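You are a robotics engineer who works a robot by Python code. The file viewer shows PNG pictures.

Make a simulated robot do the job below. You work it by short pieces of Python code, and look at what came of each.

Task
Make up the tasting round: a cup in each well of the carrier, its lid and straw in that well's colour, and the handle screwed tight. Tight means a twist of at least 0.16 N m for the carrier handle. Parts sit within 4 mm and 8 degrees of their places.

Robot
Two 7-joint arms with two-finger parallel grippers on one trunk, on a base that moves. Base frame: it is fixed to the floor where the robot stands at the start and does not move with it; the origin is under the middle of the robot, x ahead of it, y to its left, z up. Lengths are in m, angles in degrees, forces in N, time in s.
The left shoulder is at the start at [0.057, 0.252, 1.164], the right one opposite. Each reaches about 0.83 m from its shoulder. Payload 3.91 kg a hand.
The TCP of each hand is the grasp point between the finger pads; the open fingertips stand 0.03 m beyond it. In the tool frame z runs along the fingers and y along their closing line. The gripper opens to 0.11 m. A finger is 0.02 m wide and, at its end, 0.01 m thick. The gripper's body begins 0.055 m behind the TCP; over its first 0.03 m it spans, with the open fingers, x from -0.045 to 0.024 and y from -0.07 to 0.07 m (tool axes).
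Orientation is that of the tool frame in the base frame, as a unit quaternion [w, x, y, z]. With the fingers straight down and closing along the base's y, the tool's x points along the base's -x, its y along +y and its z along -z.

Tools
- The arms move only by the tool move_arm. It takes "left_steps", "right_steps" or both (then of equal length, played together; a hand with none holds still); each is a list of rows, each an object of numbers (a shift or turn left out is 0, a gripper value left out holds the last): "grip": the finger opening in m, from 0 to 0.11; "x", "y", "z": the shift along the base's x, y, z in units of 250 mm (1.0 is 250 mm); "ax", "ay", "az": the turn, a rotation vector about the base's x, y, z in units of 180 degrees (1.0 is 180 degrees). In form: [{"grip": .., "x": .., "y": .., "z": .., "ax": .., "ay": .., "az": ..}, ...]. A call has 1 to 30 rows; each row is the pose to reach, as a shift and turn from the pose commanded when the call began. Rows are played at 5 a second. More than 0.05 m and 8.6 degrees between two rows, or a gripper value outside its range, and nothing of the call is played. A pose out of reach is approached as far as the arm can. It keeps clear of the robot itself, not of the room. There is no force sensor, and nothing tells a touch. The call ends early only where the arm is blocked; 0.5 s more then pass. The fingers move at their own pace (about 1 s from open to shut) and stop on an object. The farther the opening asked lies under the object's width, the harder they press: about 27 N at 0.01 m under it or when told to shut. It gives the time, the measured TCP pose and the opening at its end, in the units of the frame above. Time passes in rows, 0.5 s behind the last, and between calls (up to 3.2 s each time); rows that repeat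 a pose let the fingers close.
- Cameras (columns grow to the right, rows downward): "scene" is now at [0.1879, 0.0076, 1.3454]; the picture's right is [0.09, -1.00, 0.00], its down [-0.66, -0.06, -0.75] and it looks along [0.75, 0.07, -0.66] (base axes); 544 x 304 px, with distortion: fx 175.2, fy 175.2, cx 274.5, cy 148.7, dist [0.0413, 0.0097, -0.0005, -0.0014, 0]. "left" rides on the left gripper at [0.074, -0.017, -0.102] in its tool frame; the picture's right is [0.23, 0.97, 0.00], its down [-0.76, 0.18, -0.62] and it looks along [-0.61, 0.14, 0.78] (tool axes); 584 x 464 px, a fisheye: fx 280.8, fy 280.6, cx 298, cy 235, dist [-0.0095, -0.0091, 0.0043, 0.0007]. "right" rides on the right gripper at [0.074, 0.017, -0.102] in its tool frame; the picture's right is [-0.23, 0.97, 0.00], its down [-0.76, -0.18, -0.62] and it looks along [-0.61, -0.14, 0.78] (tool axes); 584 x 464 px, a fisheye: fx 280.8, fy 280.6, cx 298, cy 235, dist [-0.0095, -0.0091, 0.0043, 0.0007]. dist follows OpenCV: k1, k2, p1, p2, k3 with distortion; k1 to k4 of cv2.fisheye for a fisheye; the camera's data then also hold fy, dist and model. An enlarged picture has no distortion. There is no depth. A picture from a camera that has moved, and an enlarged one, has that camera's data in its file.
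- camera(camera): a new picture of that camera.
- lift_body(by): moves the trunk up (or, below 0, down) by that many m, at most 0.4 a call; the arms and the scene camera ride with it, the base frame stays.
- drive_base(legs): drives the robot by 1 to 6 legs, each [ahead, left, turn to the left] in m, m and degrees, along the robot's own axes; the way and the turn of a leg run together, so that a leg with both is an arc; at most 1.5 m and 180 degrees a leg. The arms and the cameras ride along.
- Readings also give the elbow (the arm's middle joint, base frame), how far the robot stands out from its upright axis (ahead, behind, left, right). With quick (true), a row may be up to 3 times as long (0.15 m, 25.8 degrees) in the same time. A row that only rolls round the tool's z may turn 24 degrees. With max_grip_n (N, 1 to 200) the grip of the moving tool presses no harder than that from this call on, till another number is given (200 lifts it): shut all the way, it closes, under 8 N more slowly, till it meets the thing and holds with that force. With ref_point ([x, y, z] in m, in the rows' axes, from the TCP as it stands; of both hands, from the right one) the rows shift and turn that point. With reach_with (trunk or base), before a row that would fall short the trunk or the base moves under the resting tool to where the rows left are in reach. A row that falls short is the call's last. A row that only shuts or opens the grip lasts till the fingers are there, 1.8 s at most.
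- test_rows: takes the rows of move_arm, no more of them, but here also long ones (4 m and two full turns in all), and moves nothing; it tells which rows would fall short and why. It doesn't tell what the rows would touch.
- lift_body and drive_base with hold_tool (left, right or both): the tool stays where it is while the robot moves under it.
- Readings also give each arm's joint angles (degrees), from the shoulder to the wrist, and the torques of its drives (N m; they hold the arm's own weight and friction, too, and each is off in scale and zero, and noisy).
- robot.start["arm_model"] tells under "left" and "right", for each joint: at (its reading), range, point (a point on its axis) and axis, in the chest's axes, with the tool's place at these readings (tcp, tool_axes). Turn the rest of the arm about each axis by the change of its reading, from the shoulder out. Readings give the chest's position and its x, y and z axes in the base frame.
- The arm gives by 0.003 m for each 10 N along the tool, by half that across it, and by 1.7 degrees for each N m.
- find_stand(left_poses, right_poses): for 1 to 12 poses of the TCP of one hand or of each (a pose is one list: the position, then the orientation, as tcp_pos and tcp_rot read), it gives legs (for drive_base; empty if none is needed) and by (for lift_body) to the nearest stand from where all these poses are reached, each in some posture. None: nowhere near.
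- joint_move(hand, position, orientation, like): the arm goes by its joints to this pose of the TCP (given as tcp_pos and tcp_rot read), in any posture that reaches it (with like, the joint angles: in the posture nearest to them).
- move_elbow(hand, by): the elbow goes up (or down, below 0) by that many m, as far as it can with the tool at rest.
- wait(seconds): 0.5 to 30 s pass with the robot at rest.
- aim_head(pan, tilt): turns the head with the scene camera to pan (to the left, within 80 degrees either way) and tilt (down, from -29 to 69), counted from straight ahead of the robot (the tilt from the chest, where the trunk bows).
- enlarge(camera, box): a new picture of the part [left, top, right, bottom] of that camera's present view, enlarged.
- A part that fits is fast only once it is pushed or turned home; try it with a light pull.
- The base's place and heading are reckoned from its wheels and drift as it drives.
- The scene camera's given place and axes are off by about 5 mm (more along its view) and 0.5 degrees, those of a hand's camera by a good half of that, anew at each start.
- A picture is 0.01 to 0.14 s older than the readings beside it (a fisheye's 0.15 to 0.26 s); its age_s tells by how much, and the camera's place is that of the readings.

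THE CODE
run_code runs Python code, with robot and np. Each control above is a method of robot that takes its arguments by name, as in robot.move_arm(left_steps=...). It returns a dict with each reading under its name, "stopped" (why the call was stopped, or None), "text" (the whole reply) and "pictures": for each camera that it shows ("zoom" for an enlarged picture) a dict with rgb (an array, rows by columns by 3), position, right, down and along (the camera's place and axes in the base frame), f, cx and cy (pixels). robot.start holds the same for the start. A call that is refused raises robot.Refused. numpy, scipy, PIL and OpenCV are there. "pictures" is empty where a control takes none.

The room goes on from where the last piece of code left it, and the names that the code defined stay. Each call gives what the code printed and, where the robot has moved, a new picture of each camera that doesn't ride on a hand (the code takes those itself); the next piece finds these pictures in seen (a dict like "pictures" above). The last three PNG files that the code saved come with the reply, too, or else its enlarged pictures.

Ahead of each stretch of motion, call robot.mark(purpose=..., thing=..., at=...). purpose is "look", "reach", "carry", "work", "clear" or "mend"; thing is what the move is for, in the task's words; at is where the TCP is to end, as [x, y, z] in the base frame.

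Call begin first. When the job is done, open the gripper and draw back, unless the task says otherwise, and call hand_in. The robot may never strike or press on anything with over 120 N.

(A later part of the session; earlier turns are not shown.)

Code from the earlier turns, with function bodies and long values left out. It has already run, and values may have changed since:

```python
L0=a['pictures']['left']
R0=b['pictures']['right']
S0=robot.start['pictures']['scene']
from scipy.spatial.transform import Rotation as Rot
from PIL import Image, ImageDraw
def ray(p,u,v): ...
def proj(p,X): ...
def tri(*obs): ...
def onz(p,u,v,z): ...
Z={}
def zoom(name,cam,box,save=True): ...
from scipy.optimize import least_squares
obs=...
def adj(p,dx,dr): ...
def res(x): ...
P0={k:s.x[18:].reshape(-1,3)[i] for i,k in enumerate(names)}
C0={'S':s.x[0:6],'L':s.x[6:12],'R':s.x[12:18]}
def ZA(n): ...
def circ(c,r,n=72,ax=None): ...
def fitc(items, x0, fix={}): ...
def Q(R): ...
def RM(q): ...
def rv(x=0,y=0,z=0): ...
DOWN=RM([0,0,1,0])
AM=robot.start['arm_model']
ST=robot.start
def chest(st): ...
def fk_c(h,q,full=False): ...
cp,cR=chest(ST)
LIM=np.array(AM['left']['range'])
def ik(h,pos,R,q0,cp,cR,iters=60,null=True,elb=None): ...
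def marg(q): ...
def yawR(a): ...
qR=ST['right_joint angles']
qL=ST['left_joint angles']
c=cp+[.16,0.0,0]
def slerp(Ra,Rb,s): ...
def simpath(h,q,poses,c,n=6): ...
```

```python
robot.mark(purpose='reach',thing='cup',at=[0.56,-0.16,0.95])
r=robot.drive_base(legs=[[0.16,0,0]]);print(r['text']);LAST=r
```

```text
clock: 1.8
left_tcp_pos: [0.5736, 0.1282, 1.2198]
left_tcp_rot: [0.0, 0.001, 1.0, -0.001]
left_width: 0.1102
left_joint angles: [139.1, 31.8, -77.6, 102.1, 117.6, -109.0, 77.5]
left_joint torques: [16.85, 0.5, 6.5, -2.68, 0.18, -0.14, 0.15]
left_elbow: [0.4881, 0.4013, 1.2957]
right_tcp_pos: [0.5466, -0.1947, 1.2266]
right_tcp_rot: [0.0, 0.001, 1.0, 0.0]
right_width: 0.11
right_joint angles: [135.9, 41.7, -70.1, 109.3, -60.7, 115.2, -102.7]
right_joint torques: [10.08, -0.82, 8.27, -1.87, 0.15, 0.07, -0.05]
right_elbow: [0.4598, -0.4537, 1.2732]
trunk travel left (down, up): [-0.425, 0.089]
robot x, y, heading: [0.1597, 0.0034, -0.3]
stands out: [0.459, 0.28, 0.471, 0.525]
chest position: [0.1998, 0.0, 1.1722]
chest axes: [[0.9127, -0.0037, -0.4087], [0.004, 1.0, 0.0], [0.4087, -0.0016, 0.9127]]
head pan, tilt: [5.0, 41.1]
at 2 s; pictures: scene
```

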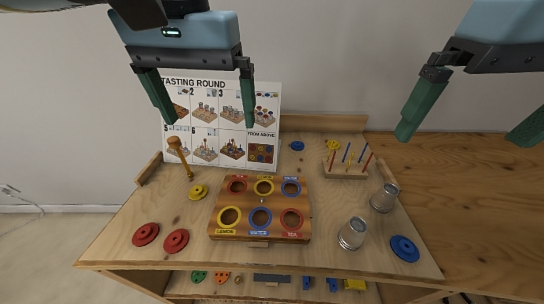

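```python
from scipy.ndimage import map_coordinates, gaussian_filter
CAL={'scene':np.zeros(6),'left':np.zeros(6),'right':np.zeros(6)}
def Rc_(p): return np.stack([p['right'],p['down'],p['along']],1)
for k,n,p in(('scene','S',S0),('left','L',L0),('right','R',R0)):
    CAL[k]=np.r_[Rc_(p).T@C0[n][:3],Rc_(p).T@C0[n][3:]]
def cal(p,c=None):
    if c is None:c=CAL[p['cam']]
    q=dict(p);R=Rc_(p);U,_,Vt=np.linalg.svd(R);R=U@Vt
    q['position']=p['position']+R@c[:3];R2=R@Rot.from_rotvec(c[3:]).as_matrix()
    q['right'],q['down'],q['along']=R2.T
    return q
CUR={};VIEW=[0];STAND=1
def snap(cam,save=None):
    r=robot.camera(camera=cam);p=r['pictures'][cam];p['cam']=cam;VIEW[0]+=1;p['view']=VIEW[0];p['stand']=STAND;CUR[cam]=p
    p['tcp']={h:(np.array(LAST[h+'_tcp_pos']),RM(LAST[h+'_tcp_rot'])) for h in('left','right')}
    if save:Image.fromarray(p['rgb']).save(save+'.png')
    return p
def look(name,cam,X,half,save=True):
    p=CUR[cam];X=np.array(X,float);pts=np.array([X+half*d for d in(p['right'],-p['right'],p['down'],-p['down'])])
    uv=proj(cal(p),pts);c=proj(cal(p),X)[0];w=np.abs(uv-c).max();H,W=p['rgb'].shape[:2]
    wx=w*(544/307 if cam=='scene' else 1)
    box=[max(0,c[0]-wx),max(0,c[1]-w),min(W,c[0]+wx),min(H,c[1]+w)]
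    q=zoom(name,cam,box,save)
    for k in('cam','view','stand','tcp'):q[k]=p[k]
    return q
def edges(p,P,w=8,n=None,feat=None,sign=0,thr=2.0):
    # P: closed 3D curve; returns edge points near its projection
    uv=proj(cal(p),P);t=np.gradient(uv,axis=0);t/=np.linalg.norm(t,axis=1)[:,None];nr=np.stack([t[:,1],-t[:,0]],1)
    cen=uv.mean(0);nr*=np.sign(((uv-cen)*nr).sum(1))[:,None]
    img=p['rgb'].astype(float)
    if feat is not None: img=feat(img)[...,None]
    img=gaussian_filter(img,(0.8,0.8,0));s=np.arange(-w,w+.01,.25);out=[];H,W=img.shape[:2]
    for a,b in zip(uv[1:-1],nr[1:-1]):
        xy=a+np.outer(s,b)
        if xy.min()<1 or xy[:,0].max()>W-2 or xy[:,1].max()>H-2:continue
        pr=np.stack([map_coordinates(img[...,k],[xy[:,1],xy[:,0]],order=1) for k in range(img.shape[2])],1)
        g=gaussian_filter(np.gradient(pr,axis=0)*4,(2,0));g=np.linalg.norm(g,axis=1) if sign==0 else sign*g[:,0]
        i=g.argmax()
        if 0<i<len(s)-1 and g[i]>thr:out.append(xy[i])
    return np.array(out).reshape(-1,2)
def rays(p,uv):
    d=np.stack([(uv[:,0]-p['cx'])/p['f'],(uv[:,1]-p['cy'])/p['f'],np.ones(len(uv))],1)@Rc_(p).T
    return p['position'],d/np.linalg.norm(d,axis=1)[:,None]
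def cres(p,uv,c,r,ax=(0,0,1)):
    o,d=rays(p,uv);ax=np.array(ax,float);X=o+d*(((np.array(c)-o)@ax)/(d@ax))[:,None]
    return np.linalg.norm(X-c,axis=1)-r
def fitring(p,c,r,feat=None,sign=0,ws=(14,6,3),free_r=False,thr=2.0):
    c=np.array(c,float)
    for w in ws:
        uv=edges(p,circ(c,r,90),w,feat=feat,sign=sign,thr=thr);q=cal(p)
        if len(uv)<10:return None
        s=least_squares(lambda x:cres(q,uv,[x[0],x[1],c[2]],x[2] if free_r else r)*1000,[c[0],c[1],r],loss='cauchy',f_scale=.3,x_scale=.001)
        c[:2]=s.x[:2]
        if free_r:r=s.x[2]
    ok=np.abs(s.fun)<.5
    return c,r,uv[ok],float(np.sqrt((s.fun[ok]**2).mean()))
def show(name,p,curves=(),pts=(),k=1):
    im=Image.fromarray(p['rgb']);im=im.resize((im.width*k,im.height*k),Image.BICUBIC);d=ImageDraw.Draw(im)
    for C in curves:
        uv=(proj(cal(p),C)+.5)*k-.5
        if len(uv)==1:d.ellipse([uv[0,0]-2,uv[0,1]-2,uv[0,0]+2,uv[0,1]+2],outline=(0,255,0))
        else:d.line([tuple(a) for a in uv],fill=(0,255,0),width=1)
    for P in pts:
        for u,v in (np.array(P)+.5)*k-.5:d.ellipse([u-1,v-1,u+1,v+1],fill=(255,0,255))
    if name:im.save(name+'.png')
    return im
def tile(name,ims,cols=3):
    w=max(i.width for i in ims);h=max(i.height for i in ims);rows=(len(ims)+cols-1)//cols
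    T=Image.new('RGB',(w*min(cols,len(ims)),h*rows))
    for j,i in enumerate(ims):T.paste(i,((j%cols)*w,(j//cols)*h))
    T.save(name+'.png')
FEAT={'r':lambda a:255*(a[...,0]-2.0*a[...,1]+a[...,2])/(a.sum(2)+20),
      'b':lambda a:255*(a[...,2]-a[...,0])/(a.sum(2)+20),
      'y':lambda a:255*(1.6*a[...,1]-a[...,0]-a[...,2]*.9)/(a.sum(2)+20)}
WC={'wNL':'y','wNM':'b','wNR':'r','wFL':'r','wFM':'y','wFR':'b'}
W={k:P0[k].copy() for k in WC if k in P0};W['wNR']=W['wNM']+W['wFR']-W['wFM']
for c_ in('scene','left','right'):snap(c_,'v_'+c_ if c_!='scene' else None)
ims=[]
for c_ in('scene','left','right'):
    p=look('car_'+c_,c_,[.628,.072,.898],.14,False);ims.append(show(None,p,[circ(W[k],.0313) for k in W]))
tile('t',ims)
```

```text
at 2 s; pictures: v_left.png, v_right.png, t.png
```

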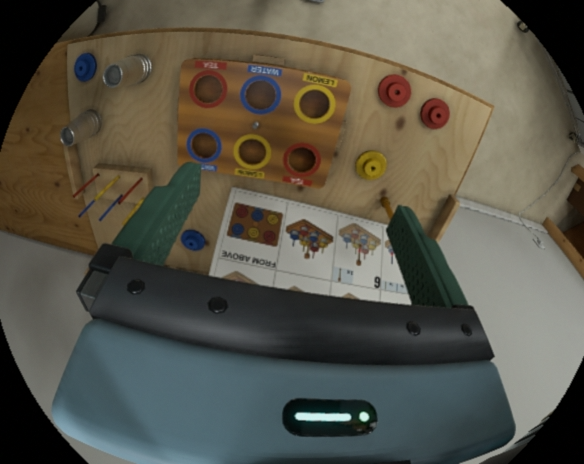

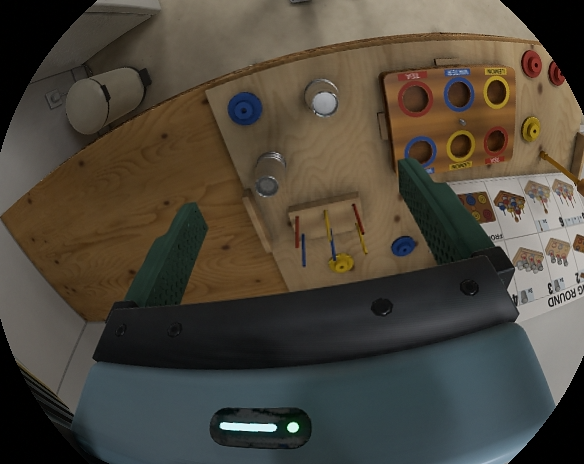

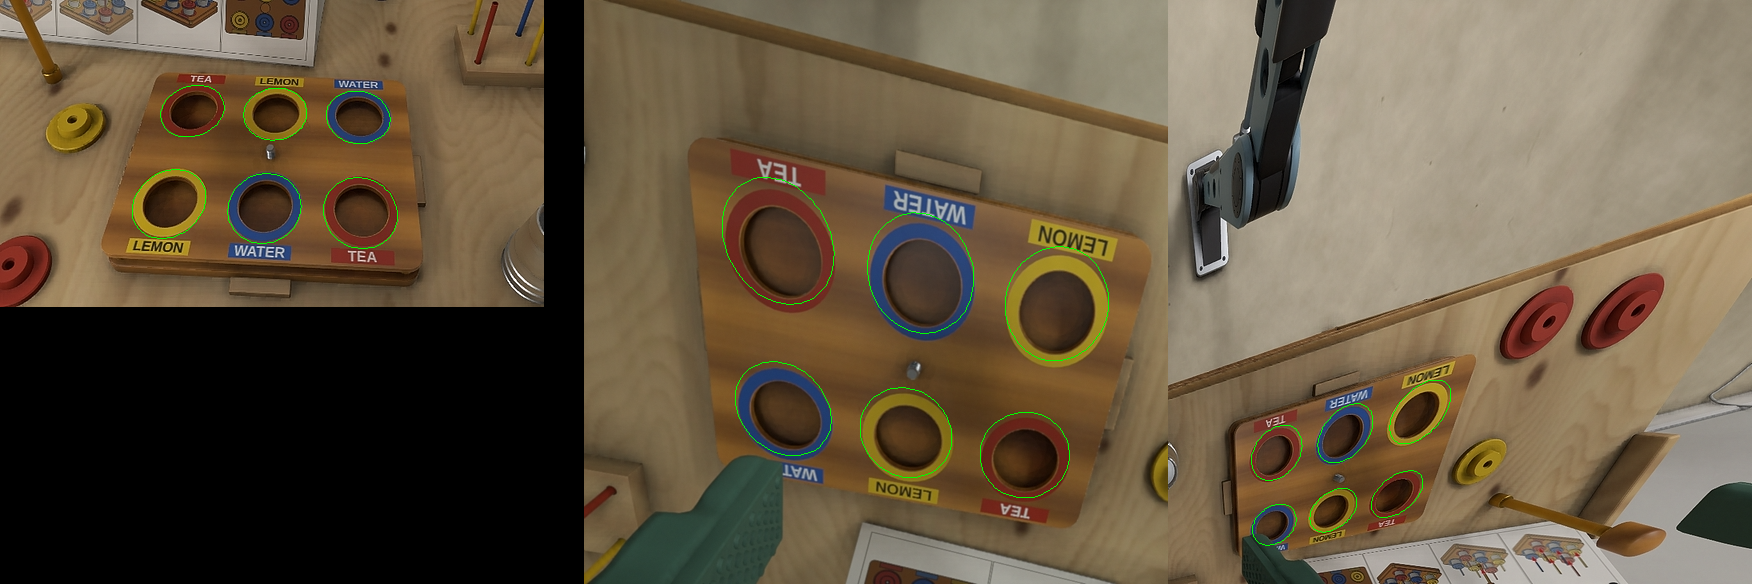

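```python
OBS=[]  # (meta, landmark, uv)
def meta(p): return {k:v for k,v in p.items() if k!='rgb'}
RING=.0313
def ringobs(cam,keys=None,add=True,half=.045):
    ims=[]
    for k in keys or W:
        p=look('tmp',cam,W[k],half,False)
        o=None
        try:o=fitring(p,W[k],RING,feat=FEAT[WC[k]],sign=-1,ws=(22,10,4),thr=1.0)
        except Exception as e:print(k,e)
        if o is None:print(k,'none');continue
        c,r,uv,rms=o;print(cam,k,(c-W[k])[:2]*1000,len(uv),round(rms,2))
        if add and len(uv)>35:OBS.append((meta(p),k,uv))
        im=show(None,p,[],[uv]);ims.append(im.resize((im.width//2,im.height//2)))
    return ims
ims=[]
for c_ in('scene','left','right'):ims+=ringobs(c_)
tile('t',ims,6)
```

```text
scene wNL [ 1.3634 -0.1288] 89 0.05
scene wNM [ 1.4538 -0.0863] 89 0.15
scene wFL [ 0.9305 -0.4125] 89 0.17
scene wFM [ 0.5826 -0.1684] 89 0.07
scene wFR [ 0.7068 -1.0367] 89 0.13
scene wNR [ 1.6473 -0.7512] 89 0.2
left wNL [3.9006 0.9363] 89 0.2
left wNM [4.3394 1.2618] 89 0.33
left wFL [3.1793 0.9421] 89 0.3
left wFM [3.0131 1.5768] 89 0.15
left wFR [3.5032 1.1773] 89 0.28
left wNR [4.86   1.0575] 89 0.31
right wNL [ 1.4552 -3.0516] 89 0.17
right wNM [ 1.4504 -2.5663] 89 0.26
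right wFL [ 0.7435 -3.5596] 89 0.29
right wFM [ 0.2535 -2.9684] 89 0.16
right wFR [ 0.5939 -3.5859] 69 0.22
right wNR [ 1.5828 -3.0802] 89 0.27
at 2 s; pictures: t.png
```

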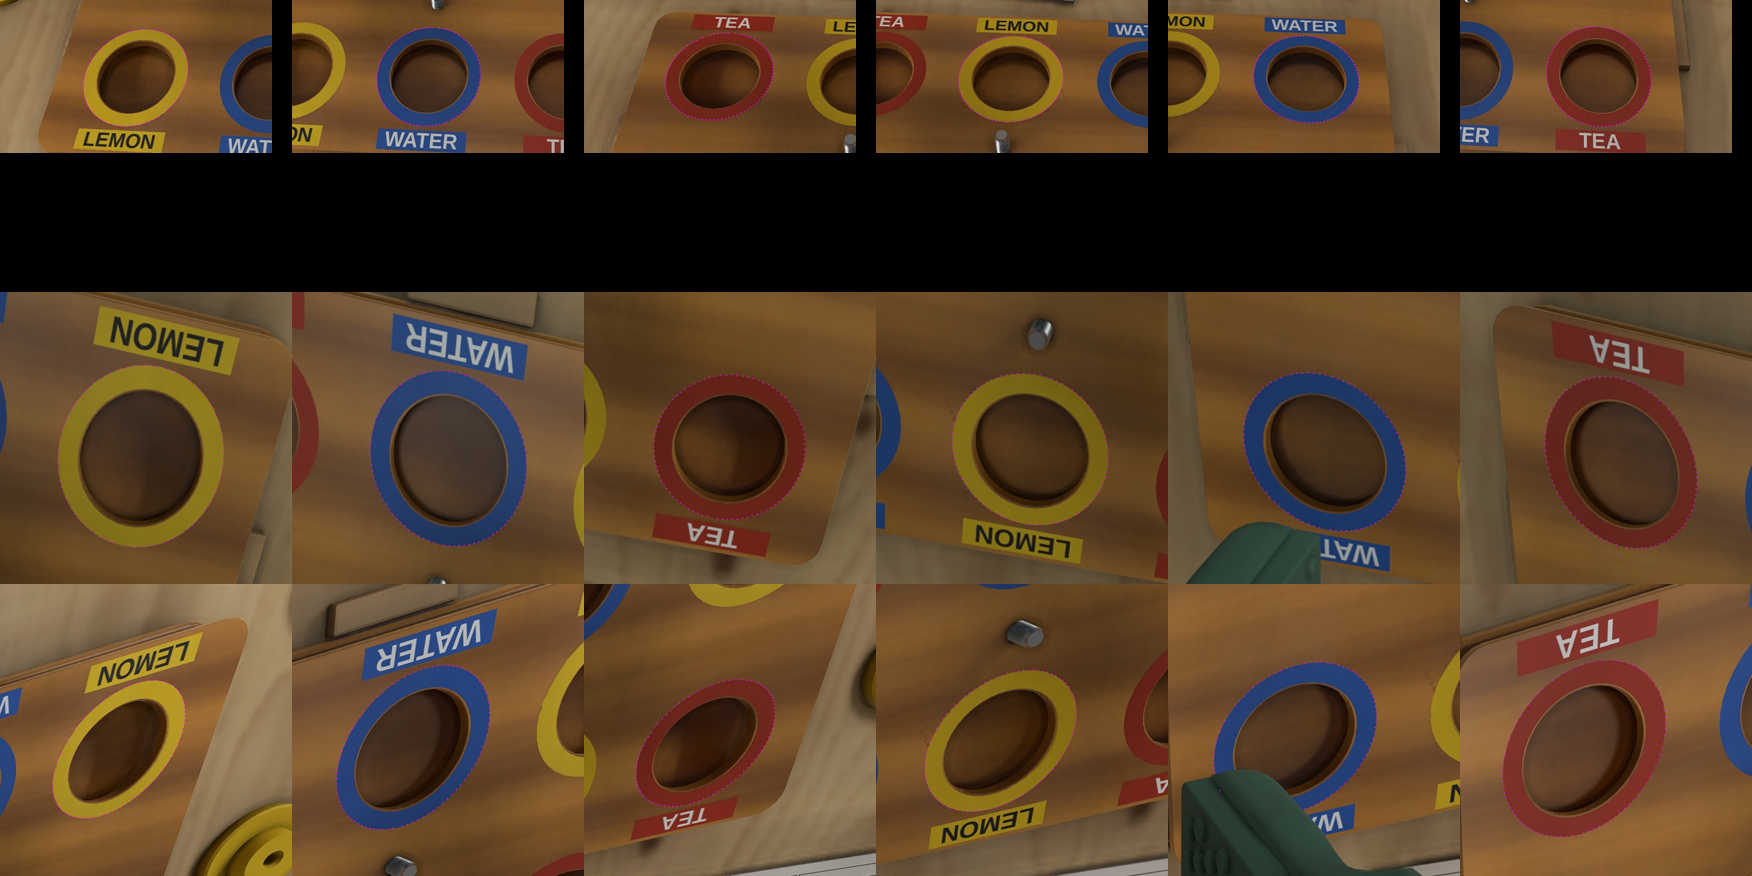

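```python
PTS=[] # (meta, landmark, (u,v))
cm={'S':'scene','L':'left','R':'right'}
for k in obs:
    for n,u,v in obs[k]:
        if k.startswith('w'):continue
        m=meta(Z[n]);m.update(cam=cm[n[0]],view='0'+n[0],stand=0);PTS.append((m,k,(u,v)))
W0={k:v.copy() for k,v in W.items()}
for n,ks in(('Lc',['wNL','wNM','wFL','wFM','wFR']),('Rc',['wNL','wFL']),('Sc',list(W))):
    p=Z[n];p.update(cam=cm[n[0]],view='0'+n[0],stand=0)
    for k in ks:
        c,r,uv,rms=fitring(p,W[k],RING,feat=FEAT[WC[k]],sign=-1,ws=(8,4,2),thr=1.0);OBS.append((meta(p),k,uv))
LM={k:v.copy() for k,v in P0.items() if not k.startswith('w')}
VN={};SN={}
def viewadj(m,c,vn,sn):
    q=cal(m,c);R=Rot.from_rotvec(vn[3:]).as_matrix();Rz=rv(0,0,np.degrees(sn[2]))
    q['position']=Rz@(q['position']+vn[:3])+[sn[0],sn[1],0]
    for k in('right','down','along'):q[k]=Rz@R@q[k]
    return q
def BA(ref=1,sp=.0005,sr=.08,verbose=True):
    global RING
    views=sorted({str(m['view']) for m,_,_ in OBS+PTS});stands=sorted({m['stand'] for m,_,_ in OBS+PTS}-{ref})
    wk=list(W);lk=[k for k in LM if sum(kk==k for _,kk,_ in PTS)>=2];cams=list(CAL)
    x0=np.r_[np.concatenate([CAL[c] for c in cams]),np.concatenate([VN.get(v,np.zeros(6)) for v in views]),np.zeros(3*len(stands)),
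             np.concatenate([W[k][:2] for k in wk]),W[wk[0]][2],RING,np.concatenate([LM[k] for k in lk])]
    def un(x):
        i=18;C={c:x[6*j:6*j+6] for j,c in enumerate(cams)}
        V={v:x[i+6*j:i+6*j+6] for j,v in enumerate(views)};i+=6*len(views)
        S={s:x[i+3*j:i+3*j+3] for j,s in enumerate(stands)};S[ref]=np.zeros(3);i+=3*len(stands)
        z=x[i+12];Ws={k:np.r_[x[i+2*j:i+2*j+2],z] for j,k in enumerate(wk)};rr=x[i+13];i+=14
        return C,V,S,Ws,rr,{k:x[i+3*j:i+3*j+3] for j,k in enumerate(lk)}
    sub=[(m,k,uv[np.linspace(0,len(uv)-1,12).astype(int)]) for m,k,uv in OBS]
    def f(x):
        C,V,S,Ws,rr,Ls=un(x);r=[];cache={}
        def g(m):
            v=str(m['view'])
            if v not in cache:cache[v]=viewadj(m,C[m['cam']],V[v],S[m['stand']])
            q=dict(m);q.update({k:cache[v][k] for k in('position','right','down','along')});return q
        for m,k,uv in sub:r.append(cres(g(m),uv,Ws[k],rr)/.00015)
        for m,k,uv in PTS:
            if k in Ls:r.append((proj(g(m),Ls[k])[0]-uv)/1.0)
        for c in cams:r+=[C[c][:3]/(.004 if c=='scene' else .0025),C[c][3:]/np.radians(.4 if c=='scene' else .25)]
        for v in views:r+=[V[v][:3]/sp,V[v][3:]/np.radians(sr)]
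        for s in stands:r.append(S[s]/[.005,.005,.01])
        return np.concatenate(r)
    s=least_squares(f,x0,x_scale=.001,loss='soft_l1',max_nfev=12);C,V,S,Ws,rr,Ls=un(s.x)
    sd=un(np.sqrt(np.diag(np.linalg.inv(s.jac.T@s.jac))))
    CAL.update({c:C[c].copy() for c in cams});VN.update(V);SN.update(S);W.update(Ws);LM.update(Ls);RING=rr
    if verbose:
        print('cost',round(s.cost,1),'n',len(s.fun),'ring',rr,'stands',S)
        for c in cams:print(c,C[c][:3]*1000,np.degrees(C[c][3:]),'sd',sd[0][c][:3]*1000)
        for v in views[-12:]:print(' view',v,(V[v][:3]*1000).round(1),np.degrees(V[v][3:]).round(2))
        for k in wk:print(k,Ws[k],sd[3][k]*1000)
import time;t=time.time();BA();print(time.time()-t)
for k in LM:print(k,LM[k])
```

```text
cost 279.4 n 497 ring 0.031138608153796377 stands {0: array([ 0.0001, -0.0002, -0.0001]), 1: array([0., 0., 0.])}
scene [-3.4922  0.184   6.0768] [-0.0737 -0.2687  0.2912] sd [2.0561 1.9852 2.4348]
left [ 0.284  -1.2596 -2.4607] [ 0.1125 -0.0154 -0.0722] sd [2.2833 1.9755 2.2882]
right [-0.187   0.0652 -0.1491] [-0.1238 -0.175  -0.061 ] sd [2.3393 1.8675 2.1117]
 view 0L [0.3 0.5 0.1] [ 0.01 -0.01  0.01]
 view 0R [-0.  -0.4 -0.2] [-0.02  0.   -0.01]
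 view 0S [-0.2 -0.2 -0.2] [-0.01  0.01 -0.  ]
 view 1 [-0.   0.3  0. ] [0.01 0.   0.01]
 view 2 [-1.4 -0.8 -0.2] [-0.02  0.04 -0.01]
 view 3 [-0.3  1.2  0.6] [0.04 0.   0.02]
wNL [0.5767 0.1532 0.8983] [2.6101 2.957  5.5087]
wNM [0.5794 0.0708 0.8983] [2.5663 2.3144 5.5087]
wFL [0.6733 0.1565 0.8983] [3.4191 3.0348 5.5087]
wFM [0.6759 0.074  0.8983] [3.3906 2.3977 5.5087]
wFR [ 0.6787 -0.0085  0.8983] [3.386  2.0688 5.5087]
wNR [ 0.582  -0.0116  0.8983] [2.5484 1.99   5.5087]
3.535128355026245
stud [0.6282 0.0724 0.9116]
red1 [0.5222 0.2786 0.8778]
red2 [0.5331 0.3654 0.8779]
yel1 [0.6666 0.2852 0.8778]
blu1 [ 0.5537 -0.2872  0.8778]
cupA [ 0.5598 -0.1598  0.9433]
cupB [ 0.6684 -0.273   0.9432]
hNL [ 0.7724 -0.1397  0.8849]
hNM [ 0.7749 -0.1952  0.8841]
hNR [ 0.776  -0.2505  0.8849]
rackc [ 0.7605 -0.126   0.883 ]
rackd [ 0.7648 -0.2653  0.883 ]
rackd0 [ 0.757  -0.2637  0.8681]
rackc0 [ 0.7575 -0.1259  0.8626]
at 2 s; pictures: none, as the robot has not moved
```

```python
import scipy.optimize as so
class _S:pass
def gn(f,x0,it=5,k=2.0,h=1e-6):
    x=np.array(x0,float)
    for _ in range(it):
        r=f(x);J=np.empty((len(r),len(x)))
        for j in range(len(x)):
            y=x.copy();y[j]+=h;J[:,j]=(f(y)-r)/h
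        for __ in range(4):
            w=1/np.sqrt(np.sqrt(1+((r if __==0 else r+J@dx)/k)**2))
            dx=np.linalg.lstsq(J*w[:,None],-r*w,rcond=None)[0]
        x+=dx
        if np.abs(dx).max()<2e-5:break
    s=_S();s.x=x;s.fun=f(x);s.jac=J*w[:,None];s.cost=.5*(s.fun**2).sum();return s
import inspect
_ls=least_squares
def least_squares(f,x0,**kw):
    if kw.get('max_nfev')==12:return gn(f,x0)
    return _ls(f,x0,**kw)
t=time.time();BA();print(time.time()-t)
for k in LM:print(k,LM[k])
```

```text
cost 224.1 n 497 ring 0.029616988035870456 stands {0: array([ 0.0082,  0.0008, -0.002 ]), 1: array([0., 0., 0.])}
scene [-1.152  -2.7341 10.9309] [-0.0231 -0.1664  0.1972] sd [2.0573 1.9579 2.2384]
left [-5.7101 -2.8469 -4.4796] [ 0.1604 -0.1861 -0.097 ] sd [2.4689 1.8378 1.8923]
right [ 6.4465 -0.4416 -0.1329] [-0.0741 -0.1062 -0.0906] sd [2.7505 1.7897 1.8327]
 view 0L [ 0.6  0.2 -1. ] [ 0.03 -0.06  0.1 ]
 view 0R [ 0.  -0.1 -0.3] [-0.07  0.02 -0.06]
 view 0S [-0.6 -0.1 -0.3] [ 0.   -0.04 -0.02]
 view 1 [0.8 0.1 0.3] [0.01 0.04 0.02]
 view 2 [-0.9 -0.4  1.1] [-0.06  0.07 -0.11]
 view 3 [-0.   0.2  0.3] [ 0.05 -0.02  0.06]
wNL [0.5724 0.1433 0.9194] [2.3114 2.9874 5.7578]
wNM [0.575  0.0648 0.9194] [2.2904 2.3161 5.7578]
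wFL [0.6642 0.1463 0.9194] [3.2006 3.0632 5.7578]
wFM [0.6667 0.0679 0.9194] [3.1958 2.3954 5.7578]
wFR [ 0.6694 -0.0106  0.9194] [3.2113 2.0842 5.7578]
wNR [ 0.5776 -0.0136  0.9194] [2.2927 2.0137 5.7578]
1.9305663108825684
stud [0.6216 0.0663 0.9305]
red1 [0.5201 0.2622 0.8998]
red2 [0.53   0.3434 0.9011]
yel1 [0.6569 0.268  0.9003]
blu1 [ 0.5488 -0.2744  0.9014]
cupA [ 0.5549 -0.1538  0.9632]
cupB [ 0.6577 -0.2613  0.9632]
hNL [ 0.7538 -0.1352  0.91  ]
hNM [ 0.7558 -0.1874  0.9096]
hNR [ 0.7563 -0.2394  0.9107]
rackc [ 0.7433 -0.1223  0.9076]
rackd [ 0.745  -0.2531  0.9097]
rackd0 [ 0.7381 -0.2518  0.8952]
rackc0 [ 0.7402 -0.1222  0.8887]
at 2 s; pictures: none, as the robot has not moved
```

```python
for k,n,p in(('scene','S',S0),('left','L',L0),('right','R',R0)):
    CAL[k]=np.r_[Rc_(p).T@C0[n][:3],Rc_(p).T@C0[n][3:]]
W.update({k:v.copy() for k,v in W0.items()});LM={k:v.copy() for k,v in P0.items()};LM.update({k:v.copy() for k,v in W.items()});VN={};SN={};RING=.0313
PT=[]  # meta, landmark, uv, sigma_px
for m,k,uv in PTS:
    if not k.startswith('rack'):PT.append((m,k,np.array(uv,float),1.0))
def centre(m,uv,c0,r0):
    q=cal(m);s=_ls(lambda x:cres(q,uv,[x[0],x[1],c0[2]],x[2])*1000,[c0[0],c0[1],r0],loss='cauchy',f_scale=.2)
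    c=np.r_[s.x[:2],c0[2]];return c,s.x[2],proj(q,c)[0],float(np.sqrt(np.median(s.fun**2)))
for m,k,uv in OBS:
    c,r,px,rms=centre(m,uv,W[k],RING);rng=np.linalg.norm(c-m['position'])
    print(m['view'],k,round(r*1000,2),round(rms,3),end=' | ');PT.append((m,k,px,max(.3,.0001/rng*m['f'])))
SAME=[list(W),['red1','red2','yel1','blu1','blu2','yel2'],['cupA','cupB'],['hNL','hNM','hNR']]
def BA(ref=1,sp=.0005,sr=.08,verbose=True,nv=8):
    lk=[k for k in LM if sum(o[1]==k for o in PT)>=2];use=[o for o in PT if o[1] in lk]
    views=list(dict.fromkeys(str(o[0]['view']) for o in use));stands=sorted({o[0]['stand'] for o in use}-{ref});cams=list(CAL)
    x0=np.r_[np.concatenate([CAL[c] for c in cams]),np.concatenate([VN.get(v,np.zeros(6)) for v in views]),np.zeros(3*len(stands)),np.concatenate([LM[k] for k in lk])]
    G={v:[o for o in use if str(o[0]['view'])==v] for v in views}
    GD={v:(G[v][0][0],np.array([lk.index(o[1]) for o in G[v]]),np.array([[(o[2][0]-o[0]['cx'])/o[0]['f'],(o[2][1]-o[0]['cy'])/o[0]['f']] for o in G[v]]),np.array([o[3]/o[0]['f'] for o in G[v]])) for v in views}
    def un(x):
        i=18;C={c:x[6*j:6*j+6] for j,c in enumerate(cams)}
        V={v:x[i+6*j:i+6*j+6] for j,v in enumerate(views)};i+=6*len(views)
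        S={s:x[i+3*j:i+3*j+3] for j,s in enumerate(stands)};S[ref]=np.zeros(3);i+=3*len(stands)
        return C,V,S,x[i:].reshape(-1,3)
    cache={}
    def f(x):
        C,V,S,X=un(x);r=[]
        for v in views:
            m,idx,xy,sg=GD[v];key=(v,C[m['cam']].tobytes(),V[v].tobytes(),S[m['stand']].tobytes())
            if key not in cache:q=viewadj(m,C[m['cam']],V[v],S[m['stand']]);cache[key]=(q['position'],Rc_(q))
            o,R=cache[key];c=(X[idx]-o)@R;r.append(((c[:,:2]/c[:,2:]-xy)/sg[:,None]).ravel())
        for c in cams:r+=[C[c][:3]/(.004 if c=='scene' else .002),C[c][3:]/np.radians(.4 if c=='scene' else .22)]
        for v in views:r+=[V[v][:3]/sp,V[v][3:]/np.radians(sr)]
        for s in stands:r.append(S[s]/[.005,.005,.01])
        for g in SAME:
            z=np.array([X[lk.index(k),2] for k in g if k in lk])
            if len(z)>1:r.append((z-z.mean())/.0002)
        return np.concatenate(r)
    s=gn(f,x0);C,V,S,X=un(s.x);sd=un(np.sqrt(np.diag(np.linalg.inv(s.jac.T@s.jac))))
    CAL.update({c:C[c].copy() for c in cams});VN.update(V);SN.update(S);LM.update({k:X[j].copy() for j,k in enumerate(lk)});W.update({k:LM[k].copy() for k in W})
    if verbose:
        print('\ncost',round(s.cost,1),'n',len(s.fun),'max',np.abs(s.fun).max().round(1),'stands',S)
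        for c in cams:print(c,(C[c][:3]*1000).round(1),np.degrees(C[c][3:]).round(2),'sd',(sd[0][c][:3]*1000).round(1))
        for v in views[-nv:]:print(' view',v,GD[v][0]['cam'],(V[v][:3]*1000).round(1),np.degrees(V[v][3:]).round(2))
        for j,k in enumerate(lk):print(k,X[j],(sd[3][j]*1000).round(1))
BA()
```

```text
1 wNL 31.29 0.016 | 1 wNM 31.16 0.018 | 1 wFL 31.14 0.051 | 1 wFM 31.3 0.076 | 1 wFR 31.18 0.034 | 1 wNR 31.11 0.036 | 2 wNL 31.11 0.025 | 2 wNM 30.99 0.023 | 2 wFL 31.01 0.034 | 2 wFM 31.16 0.036 | 2 wFR 31.02 0.029 | 2 wNR 31.0 0.024 | 3 wNL 31.14 0.039 | 3 wNM 31.05 0.026 | 3 wFL 31.02 0.028 | 3 wFM 31.15 0.036 | 3 wFR 31.06 0.027 | 3 wNR 31.04 0.024 | 0L wNL 31.48 0.104 | 0L wNM 31.15 0.022 | 0L wFL 31.04 0.086 | 0L wFM 31.44 0.122 | 0L wFR 31.16 0.076 | 0R wNL 31.43 0.108 | 0R wFL 31.15 0.102 | 0S wNL 31.47 0.145 | 0S wNM 31.12 0.093 | 0S wFL 31.04 0.04 | 0S wFM 31.36 0.151 | 0S wFR 31.14 0.12 | 0S wNR 31.06 0.027 | 
cost 20.8 n 186 max 1.7 stands {0: array([ 0.0005, -0.0001, -0.0013]), 1: array([0., 0., 0.])}
scene [-2.9  0.2  6.6] [-0.11 -0.3   0.28] sd [1.7 1.7 1.7]
left [ 0.5 -0.1 -2.5] [ 0.26 -0.08 -0.01] sd [1.8 1.6 1.5]
right [-0.7  0.2  1.1] [-0.07 -0.06 -0.04] sd [1.9 1.5 1.5]
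 view 0L left [ 0.5  0.4 -0.5] [ 0.05 -0.03  0.1 ]
 view 0S scene [-0.3 -0.1  0.1] [ 0.02  0.03 -0.  ]
 view 0R right [-0.2 -0.3 -0.1] [-0.05  0.04 -0.06]
 view 1 scene [ 0.4  0.1 -0.1] [-0.   -0.02  0.  ]
 view 2 left [-0.7 -0.4  0.7] [-0.07  0.06 -0.11]
 view 3 right [0.2 0.2 0. ] [ 0.04 -0.04  0.06]
wNL [0.5776 0.1529 0.8974] [2.  2.4 4.4]
wNM [0.5803 0.0703 0.8974] [2.  1.9 4.4]
wFL [0.6743 0.1561 0.8974] [2.7 2.5 4.5]
wFM [0.677  0.0735 0.8973] [2.7 2.  4.4]
wFR [ 0.6796 -0.0091  0.8974] [2.7 1.7 4.5]
stud [0.6293 0.0718 0.9093] [3.3 2.  5.3]
red1 [0.5222 0.2778 0.8776] [2.  3.6 4.8]
red2 [0.5333 0.3646 0.8776] [2.2 4.4 4.8]
yel1 [0.6664 0.2843 0.8776] [3.  3.7 4.8]
blu1 [ 0.553  -0.2874  0.8776] [2.2 3.  4.8]
cupA [ 0.5595 -0.1603  0.9428] [2.  2.  4.1]
cupB [ 0.6678 -0.2734  0.9427] [2.9 2.9 4.1]
hNL [ 0.7715 -0.1404  0.8845] [4.1 2.1 4.9]
hNM [ 0.7732 -0.1957  0.8845] [4.1 2.4 4.9]
hNR [ 0.7749 -0.251   0.8845] [4.2 2.9 4.9]
wNR [ 0.583  -0.0123  0.8974] [2.  1.6 4.4]
at 2 s; pictures: none, as the robot has not moved
```

```python
CMD={}
def sync(h=None):
    for k in([h] if h else['left','right']):CMD[k]=[np.array(LAST[k+'_tcp_pos'],float),RM(LAST[k+'_tcp_rot']),float(np.clip(LAST[k+'_width'],0,.11))]
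sync()
def ang(Ra,Rb):return np.degrees(np.linalg.norm(Rot.from_matrix(Rb@Ra.T).as_rotvec()))
def wp(p=None,R=None,g=None,v=.2,w=40,t=0):return dict(p=p,R=R,g=g,v=v,w=w,t=t)
def dense(h,wps,smooth=.4):
    p,R,g=CMD[h];dt=.02;P=[p];Qs=[R];G=[g]
    for a in wps:
        p2=p if a['p'] is None else np.array(a['p'],float);R2=R if a['R'] is None else a['R'];g2=g if a['g'] is None else a['g']
        T=max(np.linalg.norm(p2-p)/a['v'],ang(R,R2)/a['w'],a['t'],dt);n=int(np.ceil(T/dt));w=Rot.from_matrix(R2@R.T).as_rotvec()
        for s in np.arange(1,n+1)/n:P.append(p+(p2-p)*s);Qs.append(Rot.from_rotvec(w*s).as_matrix()@R);G.append(g+(g2-g)*s)
        p,R,g=p2,R2,g2
    k=max(1,int(smooth/dt));P=np.array(P);Qs=np.array(Qs).reshape(-1,9);G=np.array(G)[:,None];A=np.hstack([P,Qs,G])
    A=np.vstack([np.repeat(A[:1],k-1,0),A,np.repeat(A[-1:],k-1,0)]);c=np.vstack([np.zeros((1,13)),np.cumsum(A,0)]);A=(c[k:]-c[:-k])/k
    n=int(np.ceil((len(A)-1)*dt/.2-1e-9));out=[]
    for i in np.linspace(0,len(A)-1,n+1)[1:]:
        i0=int(np.floor(i));i1=min(i0+1,len(A)-1);a=A[i0]+(A[i1]-A[i0])*(i-i0);U,_,Vt=np.linalg.svd(a[3:12].reshape(3,3));out.append((a[:3],U@Vt,float(a[12])))
    return out
def torows(h,seq):
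    p,R,g=CMD[h];rows=[];pg=g
    for a,B,gg in seq:
        d=(a-p)/.25;w=Rot.from_matrix(B@R.T).as_rotvec()/np.pi
        row=dict(x=float(d[0]),y=float(d[1]),z=float(d[2]),ax=float(w[0]),ay=float(w[1]),az=float(w[2]))
        if abs(gg-pg)>1e-6:row['grip']=float(np.clip(gg,0,.11));pg=gg
        rows.append(row)
    return rows
def report(hs=('left','right')):
    print('t',LAST['clock'],'stopped',LAST['stopped'])
    for h in hs:
        p=np.array(LAST[h+'_tcp_pos']);R=RM(LAST[h+'_tcp_rot'])
        print(h,p,'err mm',((p-CMD[h][0])*1000).round(1),'deg',np.degrees(Rot.from_matrix(R@CMD[h][1].T).as_rotvec()).round(2),'w',LAST[h+'_width'],'\n   q',LAST[h+'_joint angles'],'tq',LAST[h+'_joint torques'],'el',LAST[h+'_elbow'])
LOG=[]
def go(left=None,right=None,test=False,smooth=.4,quiet=False,**kw):
    global LAST
    seq={h:dense(h,w,smooth) for h,w in(('left',left),('right',right)) if w}
    n=max(len(s) for s in seq.values())
    for h in seq:seq[h]+= [seq[h][-1]]*(n-len(seq[h]))
    assert n<=30,n
    args={h+'_steps':torows(h,seq[h]) for h in seq}
    t=robot.test_rows(**args)['text']
    if test or 'every row is in reach' not in t:
        print(n,'rows:',t)
        if not test:raise RuntimeError('not in reach')
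        return
    LAST=robot.move_arm(**args,**kw)
    for h in seq:CMD[h]=list(seq[h][-1])
    LOG.append((LAST,{h:list(CMD[h]) for h in CMD}))
    if not quiet:print(n,'rows');report(list(seq))
    if LAST['stopped']:print(LAST['text']);raise RuntimeError('stopped')
def grip(h,g,n=None,quiet=False):
    global LAST
    kw={} if n is None else dict(max_grip_n=n)
    LAST=robot.move_arm(**{h+'_steps':[{'grip':g}]},**kw);CMD[h][2]=g;LOG.append((LAST,{h:list(CMD[h]) for h in CMD}))
    if not quiet:report([h])
RP=yawR(-90);RH=rv(90)@RP;LH=rv(-90)@DOWN
HX,HZ=.56,1.10
A_=LM['cupA']
go(right=[wp([A_[0],A_[1],1.005],RP,.07)],left=[wp([HX,.04,HZ],LH,.075)],test=True)
robot.mark(purpose='reach',thing='cup',at=[float(A_[0]),float(A_[1]),.949])
go(right=[wp([A_[0],A_[1],1.005],RP,.07)],left=[wp([HX,.04,HZ],LH,.075)])
snap('left','v_left');snap('right','v_right');snap('scene');
```

```text
14 rows: every row is in reach
14 rows
t 5.2 stopped None
left [0.5598 0.0393 1.1001] err mm [-0.2 -0.7  0.1] deg [-0.16 -0.08 -0.08] w 0.0749 
   q [74.7, 49.7, -55.3, 125.2, 130.6, -28.9, 33.8] tq [14.2, 4.14, 6.69, 2.63, 0.56, 0.37, 0.13] el [0.4088, 0.4891, 1.0266]
right [ 0.5598 -0.1601  1.0043] err mm [ 0.3  0.2 -0.7] deg [-0.08  0.08 -0.4 ] w 0.0701 
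   q [131.8, 41.8, -103.8, 123.5, -80.1, 81.4, -10.5] tq [10.7, -0.55, 9.43, -0.39, 0.07, 0.06, -0.08] el [0.4723, -0.4527, 1.2346]
at 5 s; pictures: scene, v_left.png, v_right.png
```

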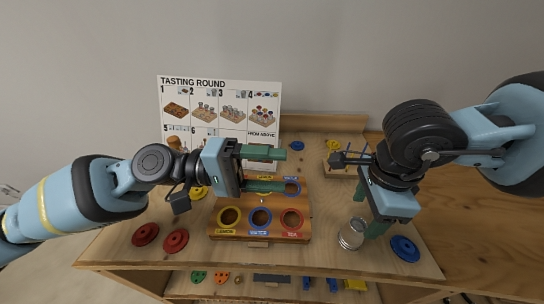

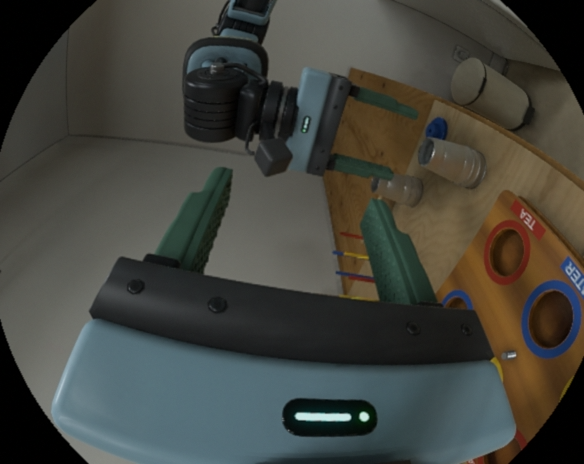

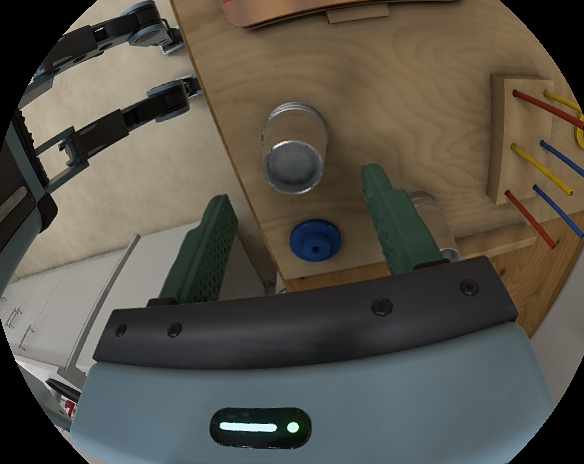

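```python
ims=[]
for c_ in('right','left','scene'):
    p=look('cA_'+c_,c_,LM['cupA']-[0,0,.02],.06,False);ims.append(show(None,p,[circ(LM['cupA'],.0192,36)[::1][i:i+1] for i in range(0,36,3)]+[circ(LM['cupA']-[0,0,.059],.027,36)[i:i+1] for i in range(0,36,3)]))
tile('t',ims)
ims=[]
for k in('blu1','hNL','hNM','hNR'):
    p=look(k+'_r','right',LM[k],.03,False);ims.append(show(None,p,[LM[k][None]]))
tile('t2',ims,2)
```

```text
at 5 s; pictures: t.png, t2.png
```

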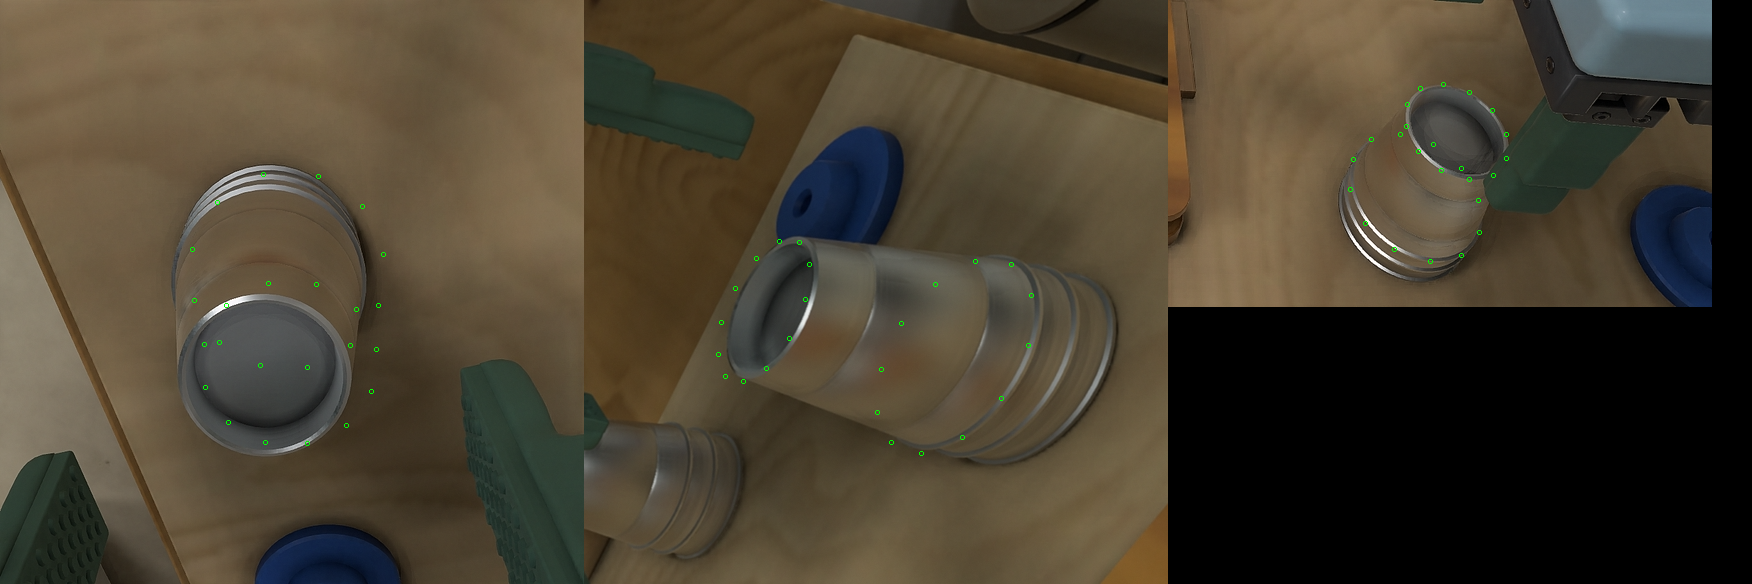

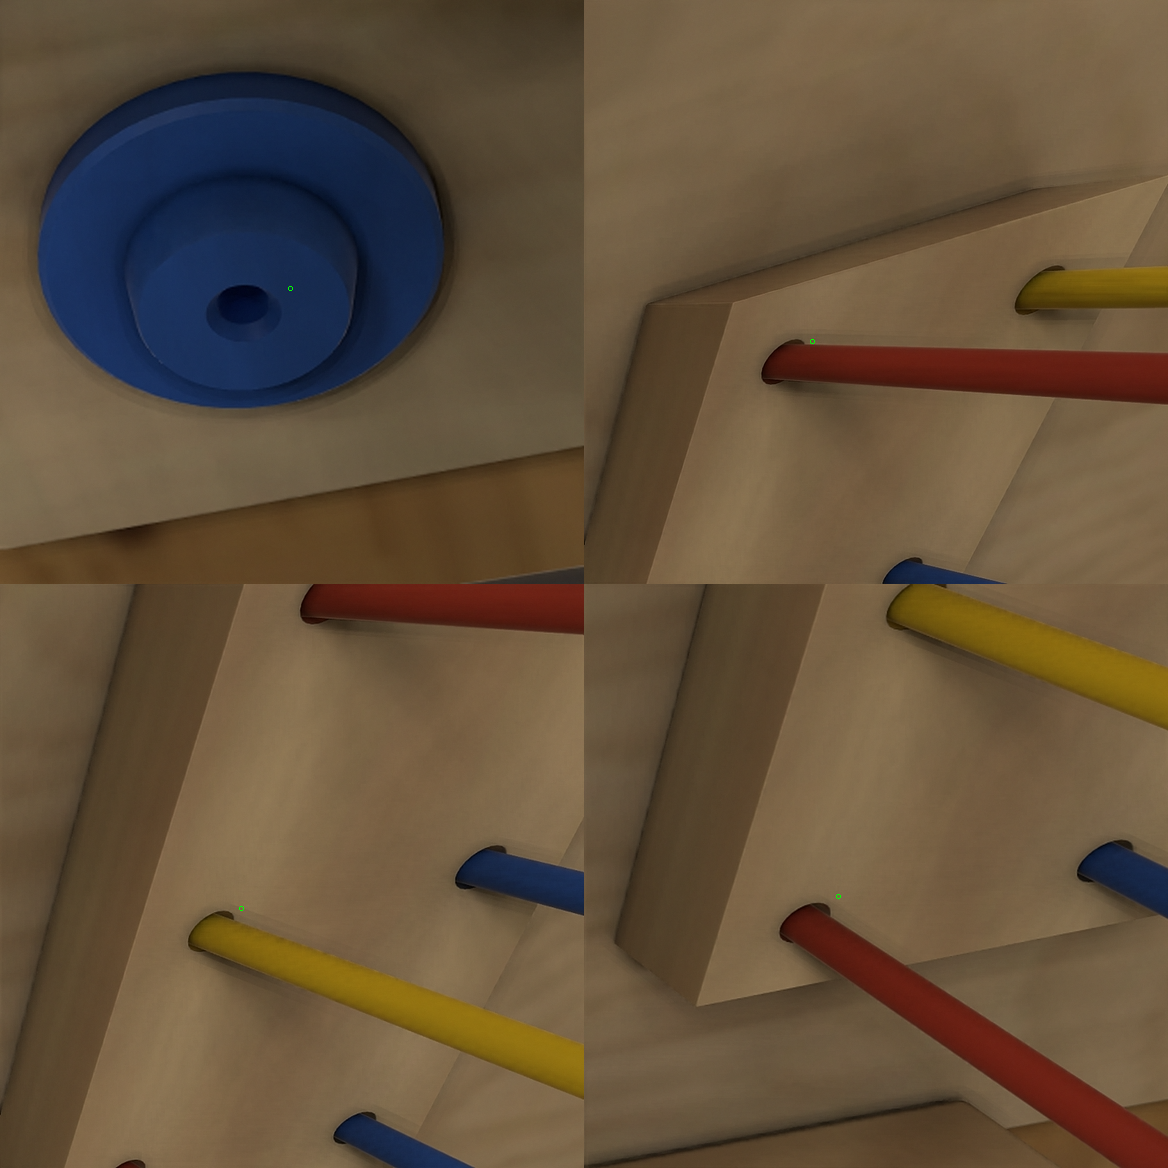

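```python
def addpt(p,k,uv,sg=1.5):PT.append((meta(p),k,np.array(uv,float),sg))
def addcirc(p,k,pts,r0,sg=1.0):
    c,r,px,rms=centre(meta(p),np.array(pts,float),LM[k],r0);print(k,p['cam'],c,r,rms);addpt(p,k,px,sg)
addcirc(Z['cA_right'],'cupA',[(178,375),(352,375),(265,295),(265,457),(203,318),(328,320),(204,433),(326,433)],.02,1.5)
addcirc(Z['cA_left'],'cupA',[(727-584,350),(818-584,268),(797-584,237),(748-584,378),(750-584,272),(797-584,340)],.02,2)
addcirc(Z['cA_scene'],'cupA',[(1405-1168,118),(1440-1168,85),(1508-1168,145),(1472-1168,180),(1425-1168,158),(1485-1168,103)],.02,2)
addpt(Z['cA_left'],'blu1',(802-584,204),2)
addpt(Z['blu1_r'],'blu1',(243,313));addpt(Z['hNL_r'],'hNL',(784-584,362));addpt(Z['hNM_r'],'hNM',(211,931-584));addpt(Z['hNR_r'],'hNR',(805-584,922-584))
def ringobs(cam,keys=None,half=.045,minn=45):
    ims=[]
    for k in keys or W:
        try:
            p=look('tmp',cam,W[k],half,False);o=fitring(p,W[k],.0311,feat=FEAT[WC[k]],sign=-1,ws=(28,10,4),thr=1.0)
        except Exception as e:print(k,e);continue
        if o is None:print(k,'none');continue
        c,r,uv,rms=o
        if len(uv)>minn:
            c,r,px,rms=centre(meta(p),uv,c,.0311);addpt(p,k,px,max(.3,.00012/np.linalg.norm(c-p['position'])*p['f']))
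        print(cam,k,((c-W[k])[:2]*1000).round(1),round(r*1000,2),len(uv),round(rms,2))
        im=show(None,p,[],[uv]);ims.append(im.resize((im.width//2,im.height//2)))
    return ims
ims=ringobs('left',['wNR','wNM'])+ringobs('scene',['wNL','wNM','wNR'])
BA()
def toolpts(p,h,P):
    t,R=p['tcp'][h];return t+np.atleast_2d(P)@R.T
ims=[]
for h in('left','right'):
    w=LAST[h+'_width']
    for s in(-1,1):
        X=toolpts(CUR[h],h,[0,s*w/2,.02])[0];p=look('f%s%d'%(h,s),h,X,.025,False)
        ims.append(show(None,p,[toolpts(p,h,[[.01,s*w/2,0],[.01,s*w/2,.03],[-.01,s*w/2,.03],[-.01,s*w/2,0]])]))
tile('t',ims,2)
```

```text
cupA right [ 0.5536 -0.1619  0.9428] 0.019257593818821528 0.052289790416583756
cupA left [ 0.5574 -0.1572  0.9428] 0.018726991457275736 0.056897646787041206
cupA scene [ 0.5595 -0.1604  0.9428] 0.019149604234710137 0.06506285569732895
left wNR [-2.   0.4] 30.75 52 0.03
left wNM [-1.2 -0.6] 30.73 54 0.02
scene wNL [-0.4 -0.2] 31.29 89 0.04
scene wNM [-0.4 -0.1] 31.13 89 0.04
scene wNR [-0.4 -0.1] 31.09 89 0.01

cost 31.9 n 230 max 2.1 stands {0: array([ 0.0028,  0.0012, -0.0026]), 1: array([0., 0., 0.])}
scene [-2.9  1.4  8.5] [-0.11 -0.1   0.4 ] sd [1. 1. 1.]
left [-1.6 -3.1 -2.2] [ 0.21 -0.23  0.1 ] sd [0.7 0.8 0.8]
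right [ 1.3 -1.8  1. ] [-0.01 -0.19  0.03] sd [0.7 0.8 0.8]
 view 0S scene [-0.3 -0.   0. ] [0.   0.03 0.01]
 view 0R right [-0.2 -0.4 -0.2] [-0.06  0.05 -0.09]
 view 1 scene [ 0.3  0.1 -0.2] [-0.01 -0.01 -0.01]
 view 2 left [-0.8 -0.2  0.5] [-0.04  0.07 -0.14]
 view 3 right [ 0.   0.2 -0.1] [ 0.03 -0.02 -0.01]
 view 5 right [ 0.3 -0.2  0.2] [-0.02 -0.01  0.08]
 view 4 left [-0.1  0.1  0.4] [-0.03 -0.02  0.04]
 view 6 scene [ 0.  -0.   0.1] [ 0.01 -0.01 -0.01]
wNL [0.5752 0.1495 0.902 ] [0.8 0.9 1. ]
wNM [0.5776 0.0681 0.902 ] [0.7 0.7 1. ]
wFL [0.6704 0.1522 0.9019] [0.9 0.9 1. ]
wFM [0.6728 0.0709 0.9018] [0.8 0.8 1. ]
wFR [ 0.6751 -0.0104  0.9019] [0.7 0.6 1. ]
stud [0.6258 0.0694 0.9137] [2.5 0.8 3.2]
red1 [0.5211 0.2725 0.8828] [1.1 1.4 1.2]
red2 [0.5323 0.3577 0.8828] [1.2 1.7 1.2]
yel1 [0.6629 0.2782 0.8828] [1.3 1.5 1.2]
blu1 [ 0.549  -0.2836  0.8828] [0.7 0.8 1.2]
cupA [ 0.5566 -0.1588  0.9464] [0.7 0.6 1. ]
cupB [ 0.6626 -0.2709  0.9464] [0.9 0.8 1.1]
hNL [ 0.7637 -0.1403  0.8903] [1.5 0.7 1.6]
hNM [ 0.7653 -0.1945  0.8903] [1.5 0.8 1.6]
hNR [ 0.7669 -0.2489  0.8903] [1.5 1.  1.6]
wNR [ 0.58   -0.0131  0.9018] [0.7 0.6 1. ]
at 5 s; pictures: t.png
```

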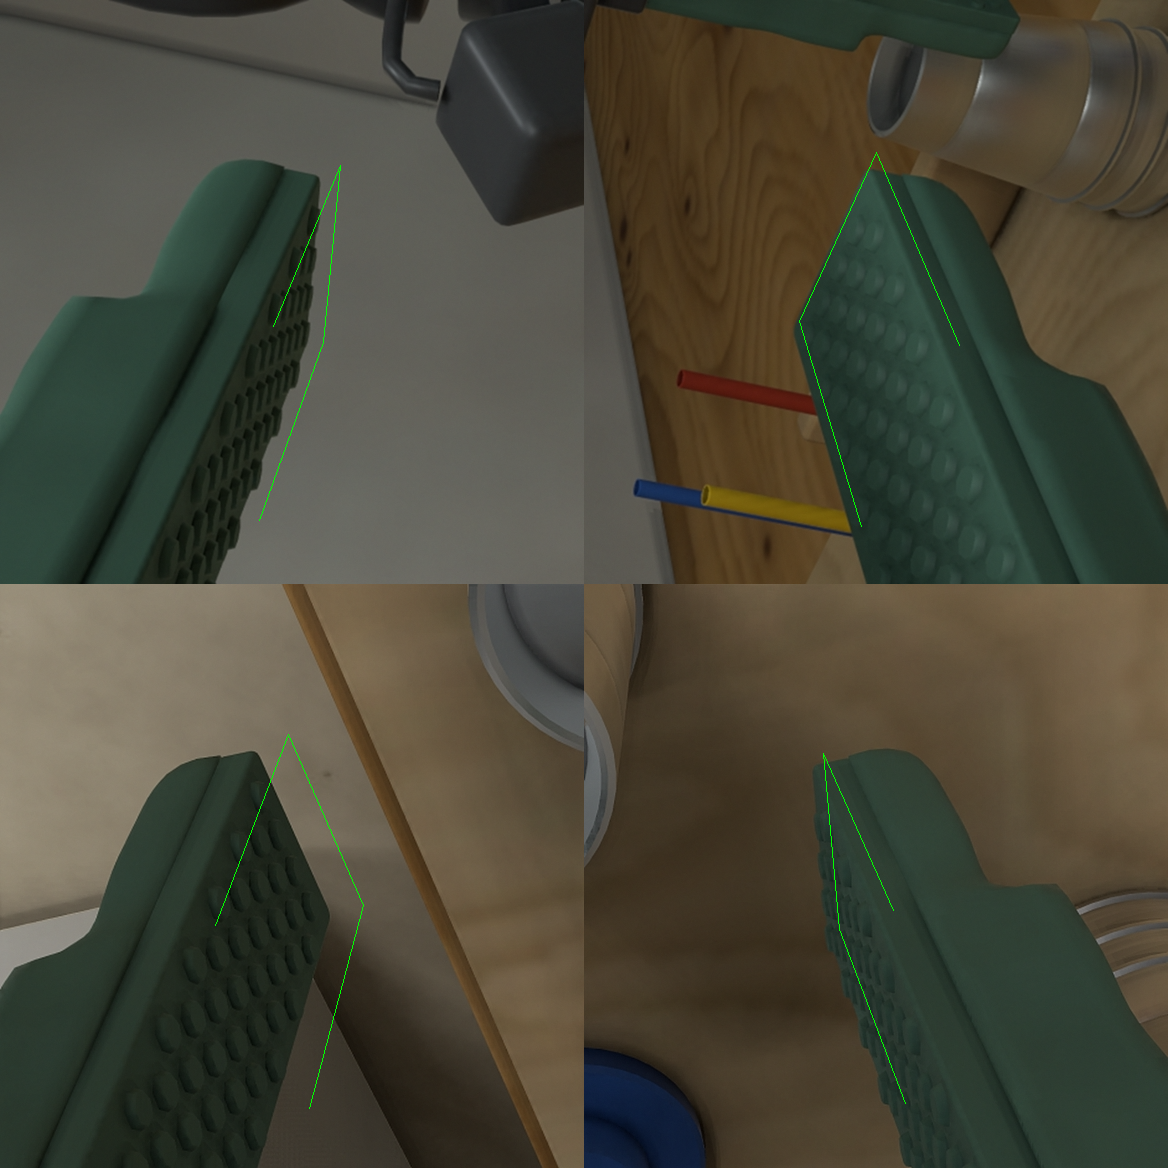

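```python
L0['tcp']=R0['tcp']={h:(np.array(ST[h+'_tcp_pos']),RM(ST[h+'_tcp_rot'])) for h in('left','right')}
def camintool(m,h):
    t,R=m['tcp'][h];return R.T@(m['position']-t),R.T@Rc_(m)
seen_v={}
for m,_,_,_ in PT:
    if 'tcp' in m and m['cam']!='scene':seen_v[m['view']]=m
for h,m in [('left',L0),('right',R0)]+[(m['cam'],m) for m in seen_v.values()]:
    a,B=camintool(m,h);print(h,a*1000,B[:,2],B[:,0])
```

```text
left [  73.8379  -18.9595 -103.5621] [-0.6077  0.1407  0.7816] [ 0.2251  0.9744 -0.0004]
right [  72.8   18.  -101.4] [-0.6067 -0.1405  0.7824] [-0.2255  0.9742  0.    ]
left [  72.3651  -17.6497 -102.4651] [-0.6067  0.1423  0.782 ] [ 0.2278  0.9737 -0.0004]
right [  73.5363   18.053  -101.5   ] [-0.6051 -0.1435  0.7831] [-0.2293  0.9734  0.0012]
right [  72.6644   14.9428 -101.6243] [-0.6076 -0.1412  0.7817] [-0.2262  0.974   0.0001]
left [  71.7191  -17.5888 -101.5494] [-0.6073  0.1443  0.7812] [ 0.2286  0.9736 -0.0021]
at 5 s; pictures: none, as the robot has not moved
```

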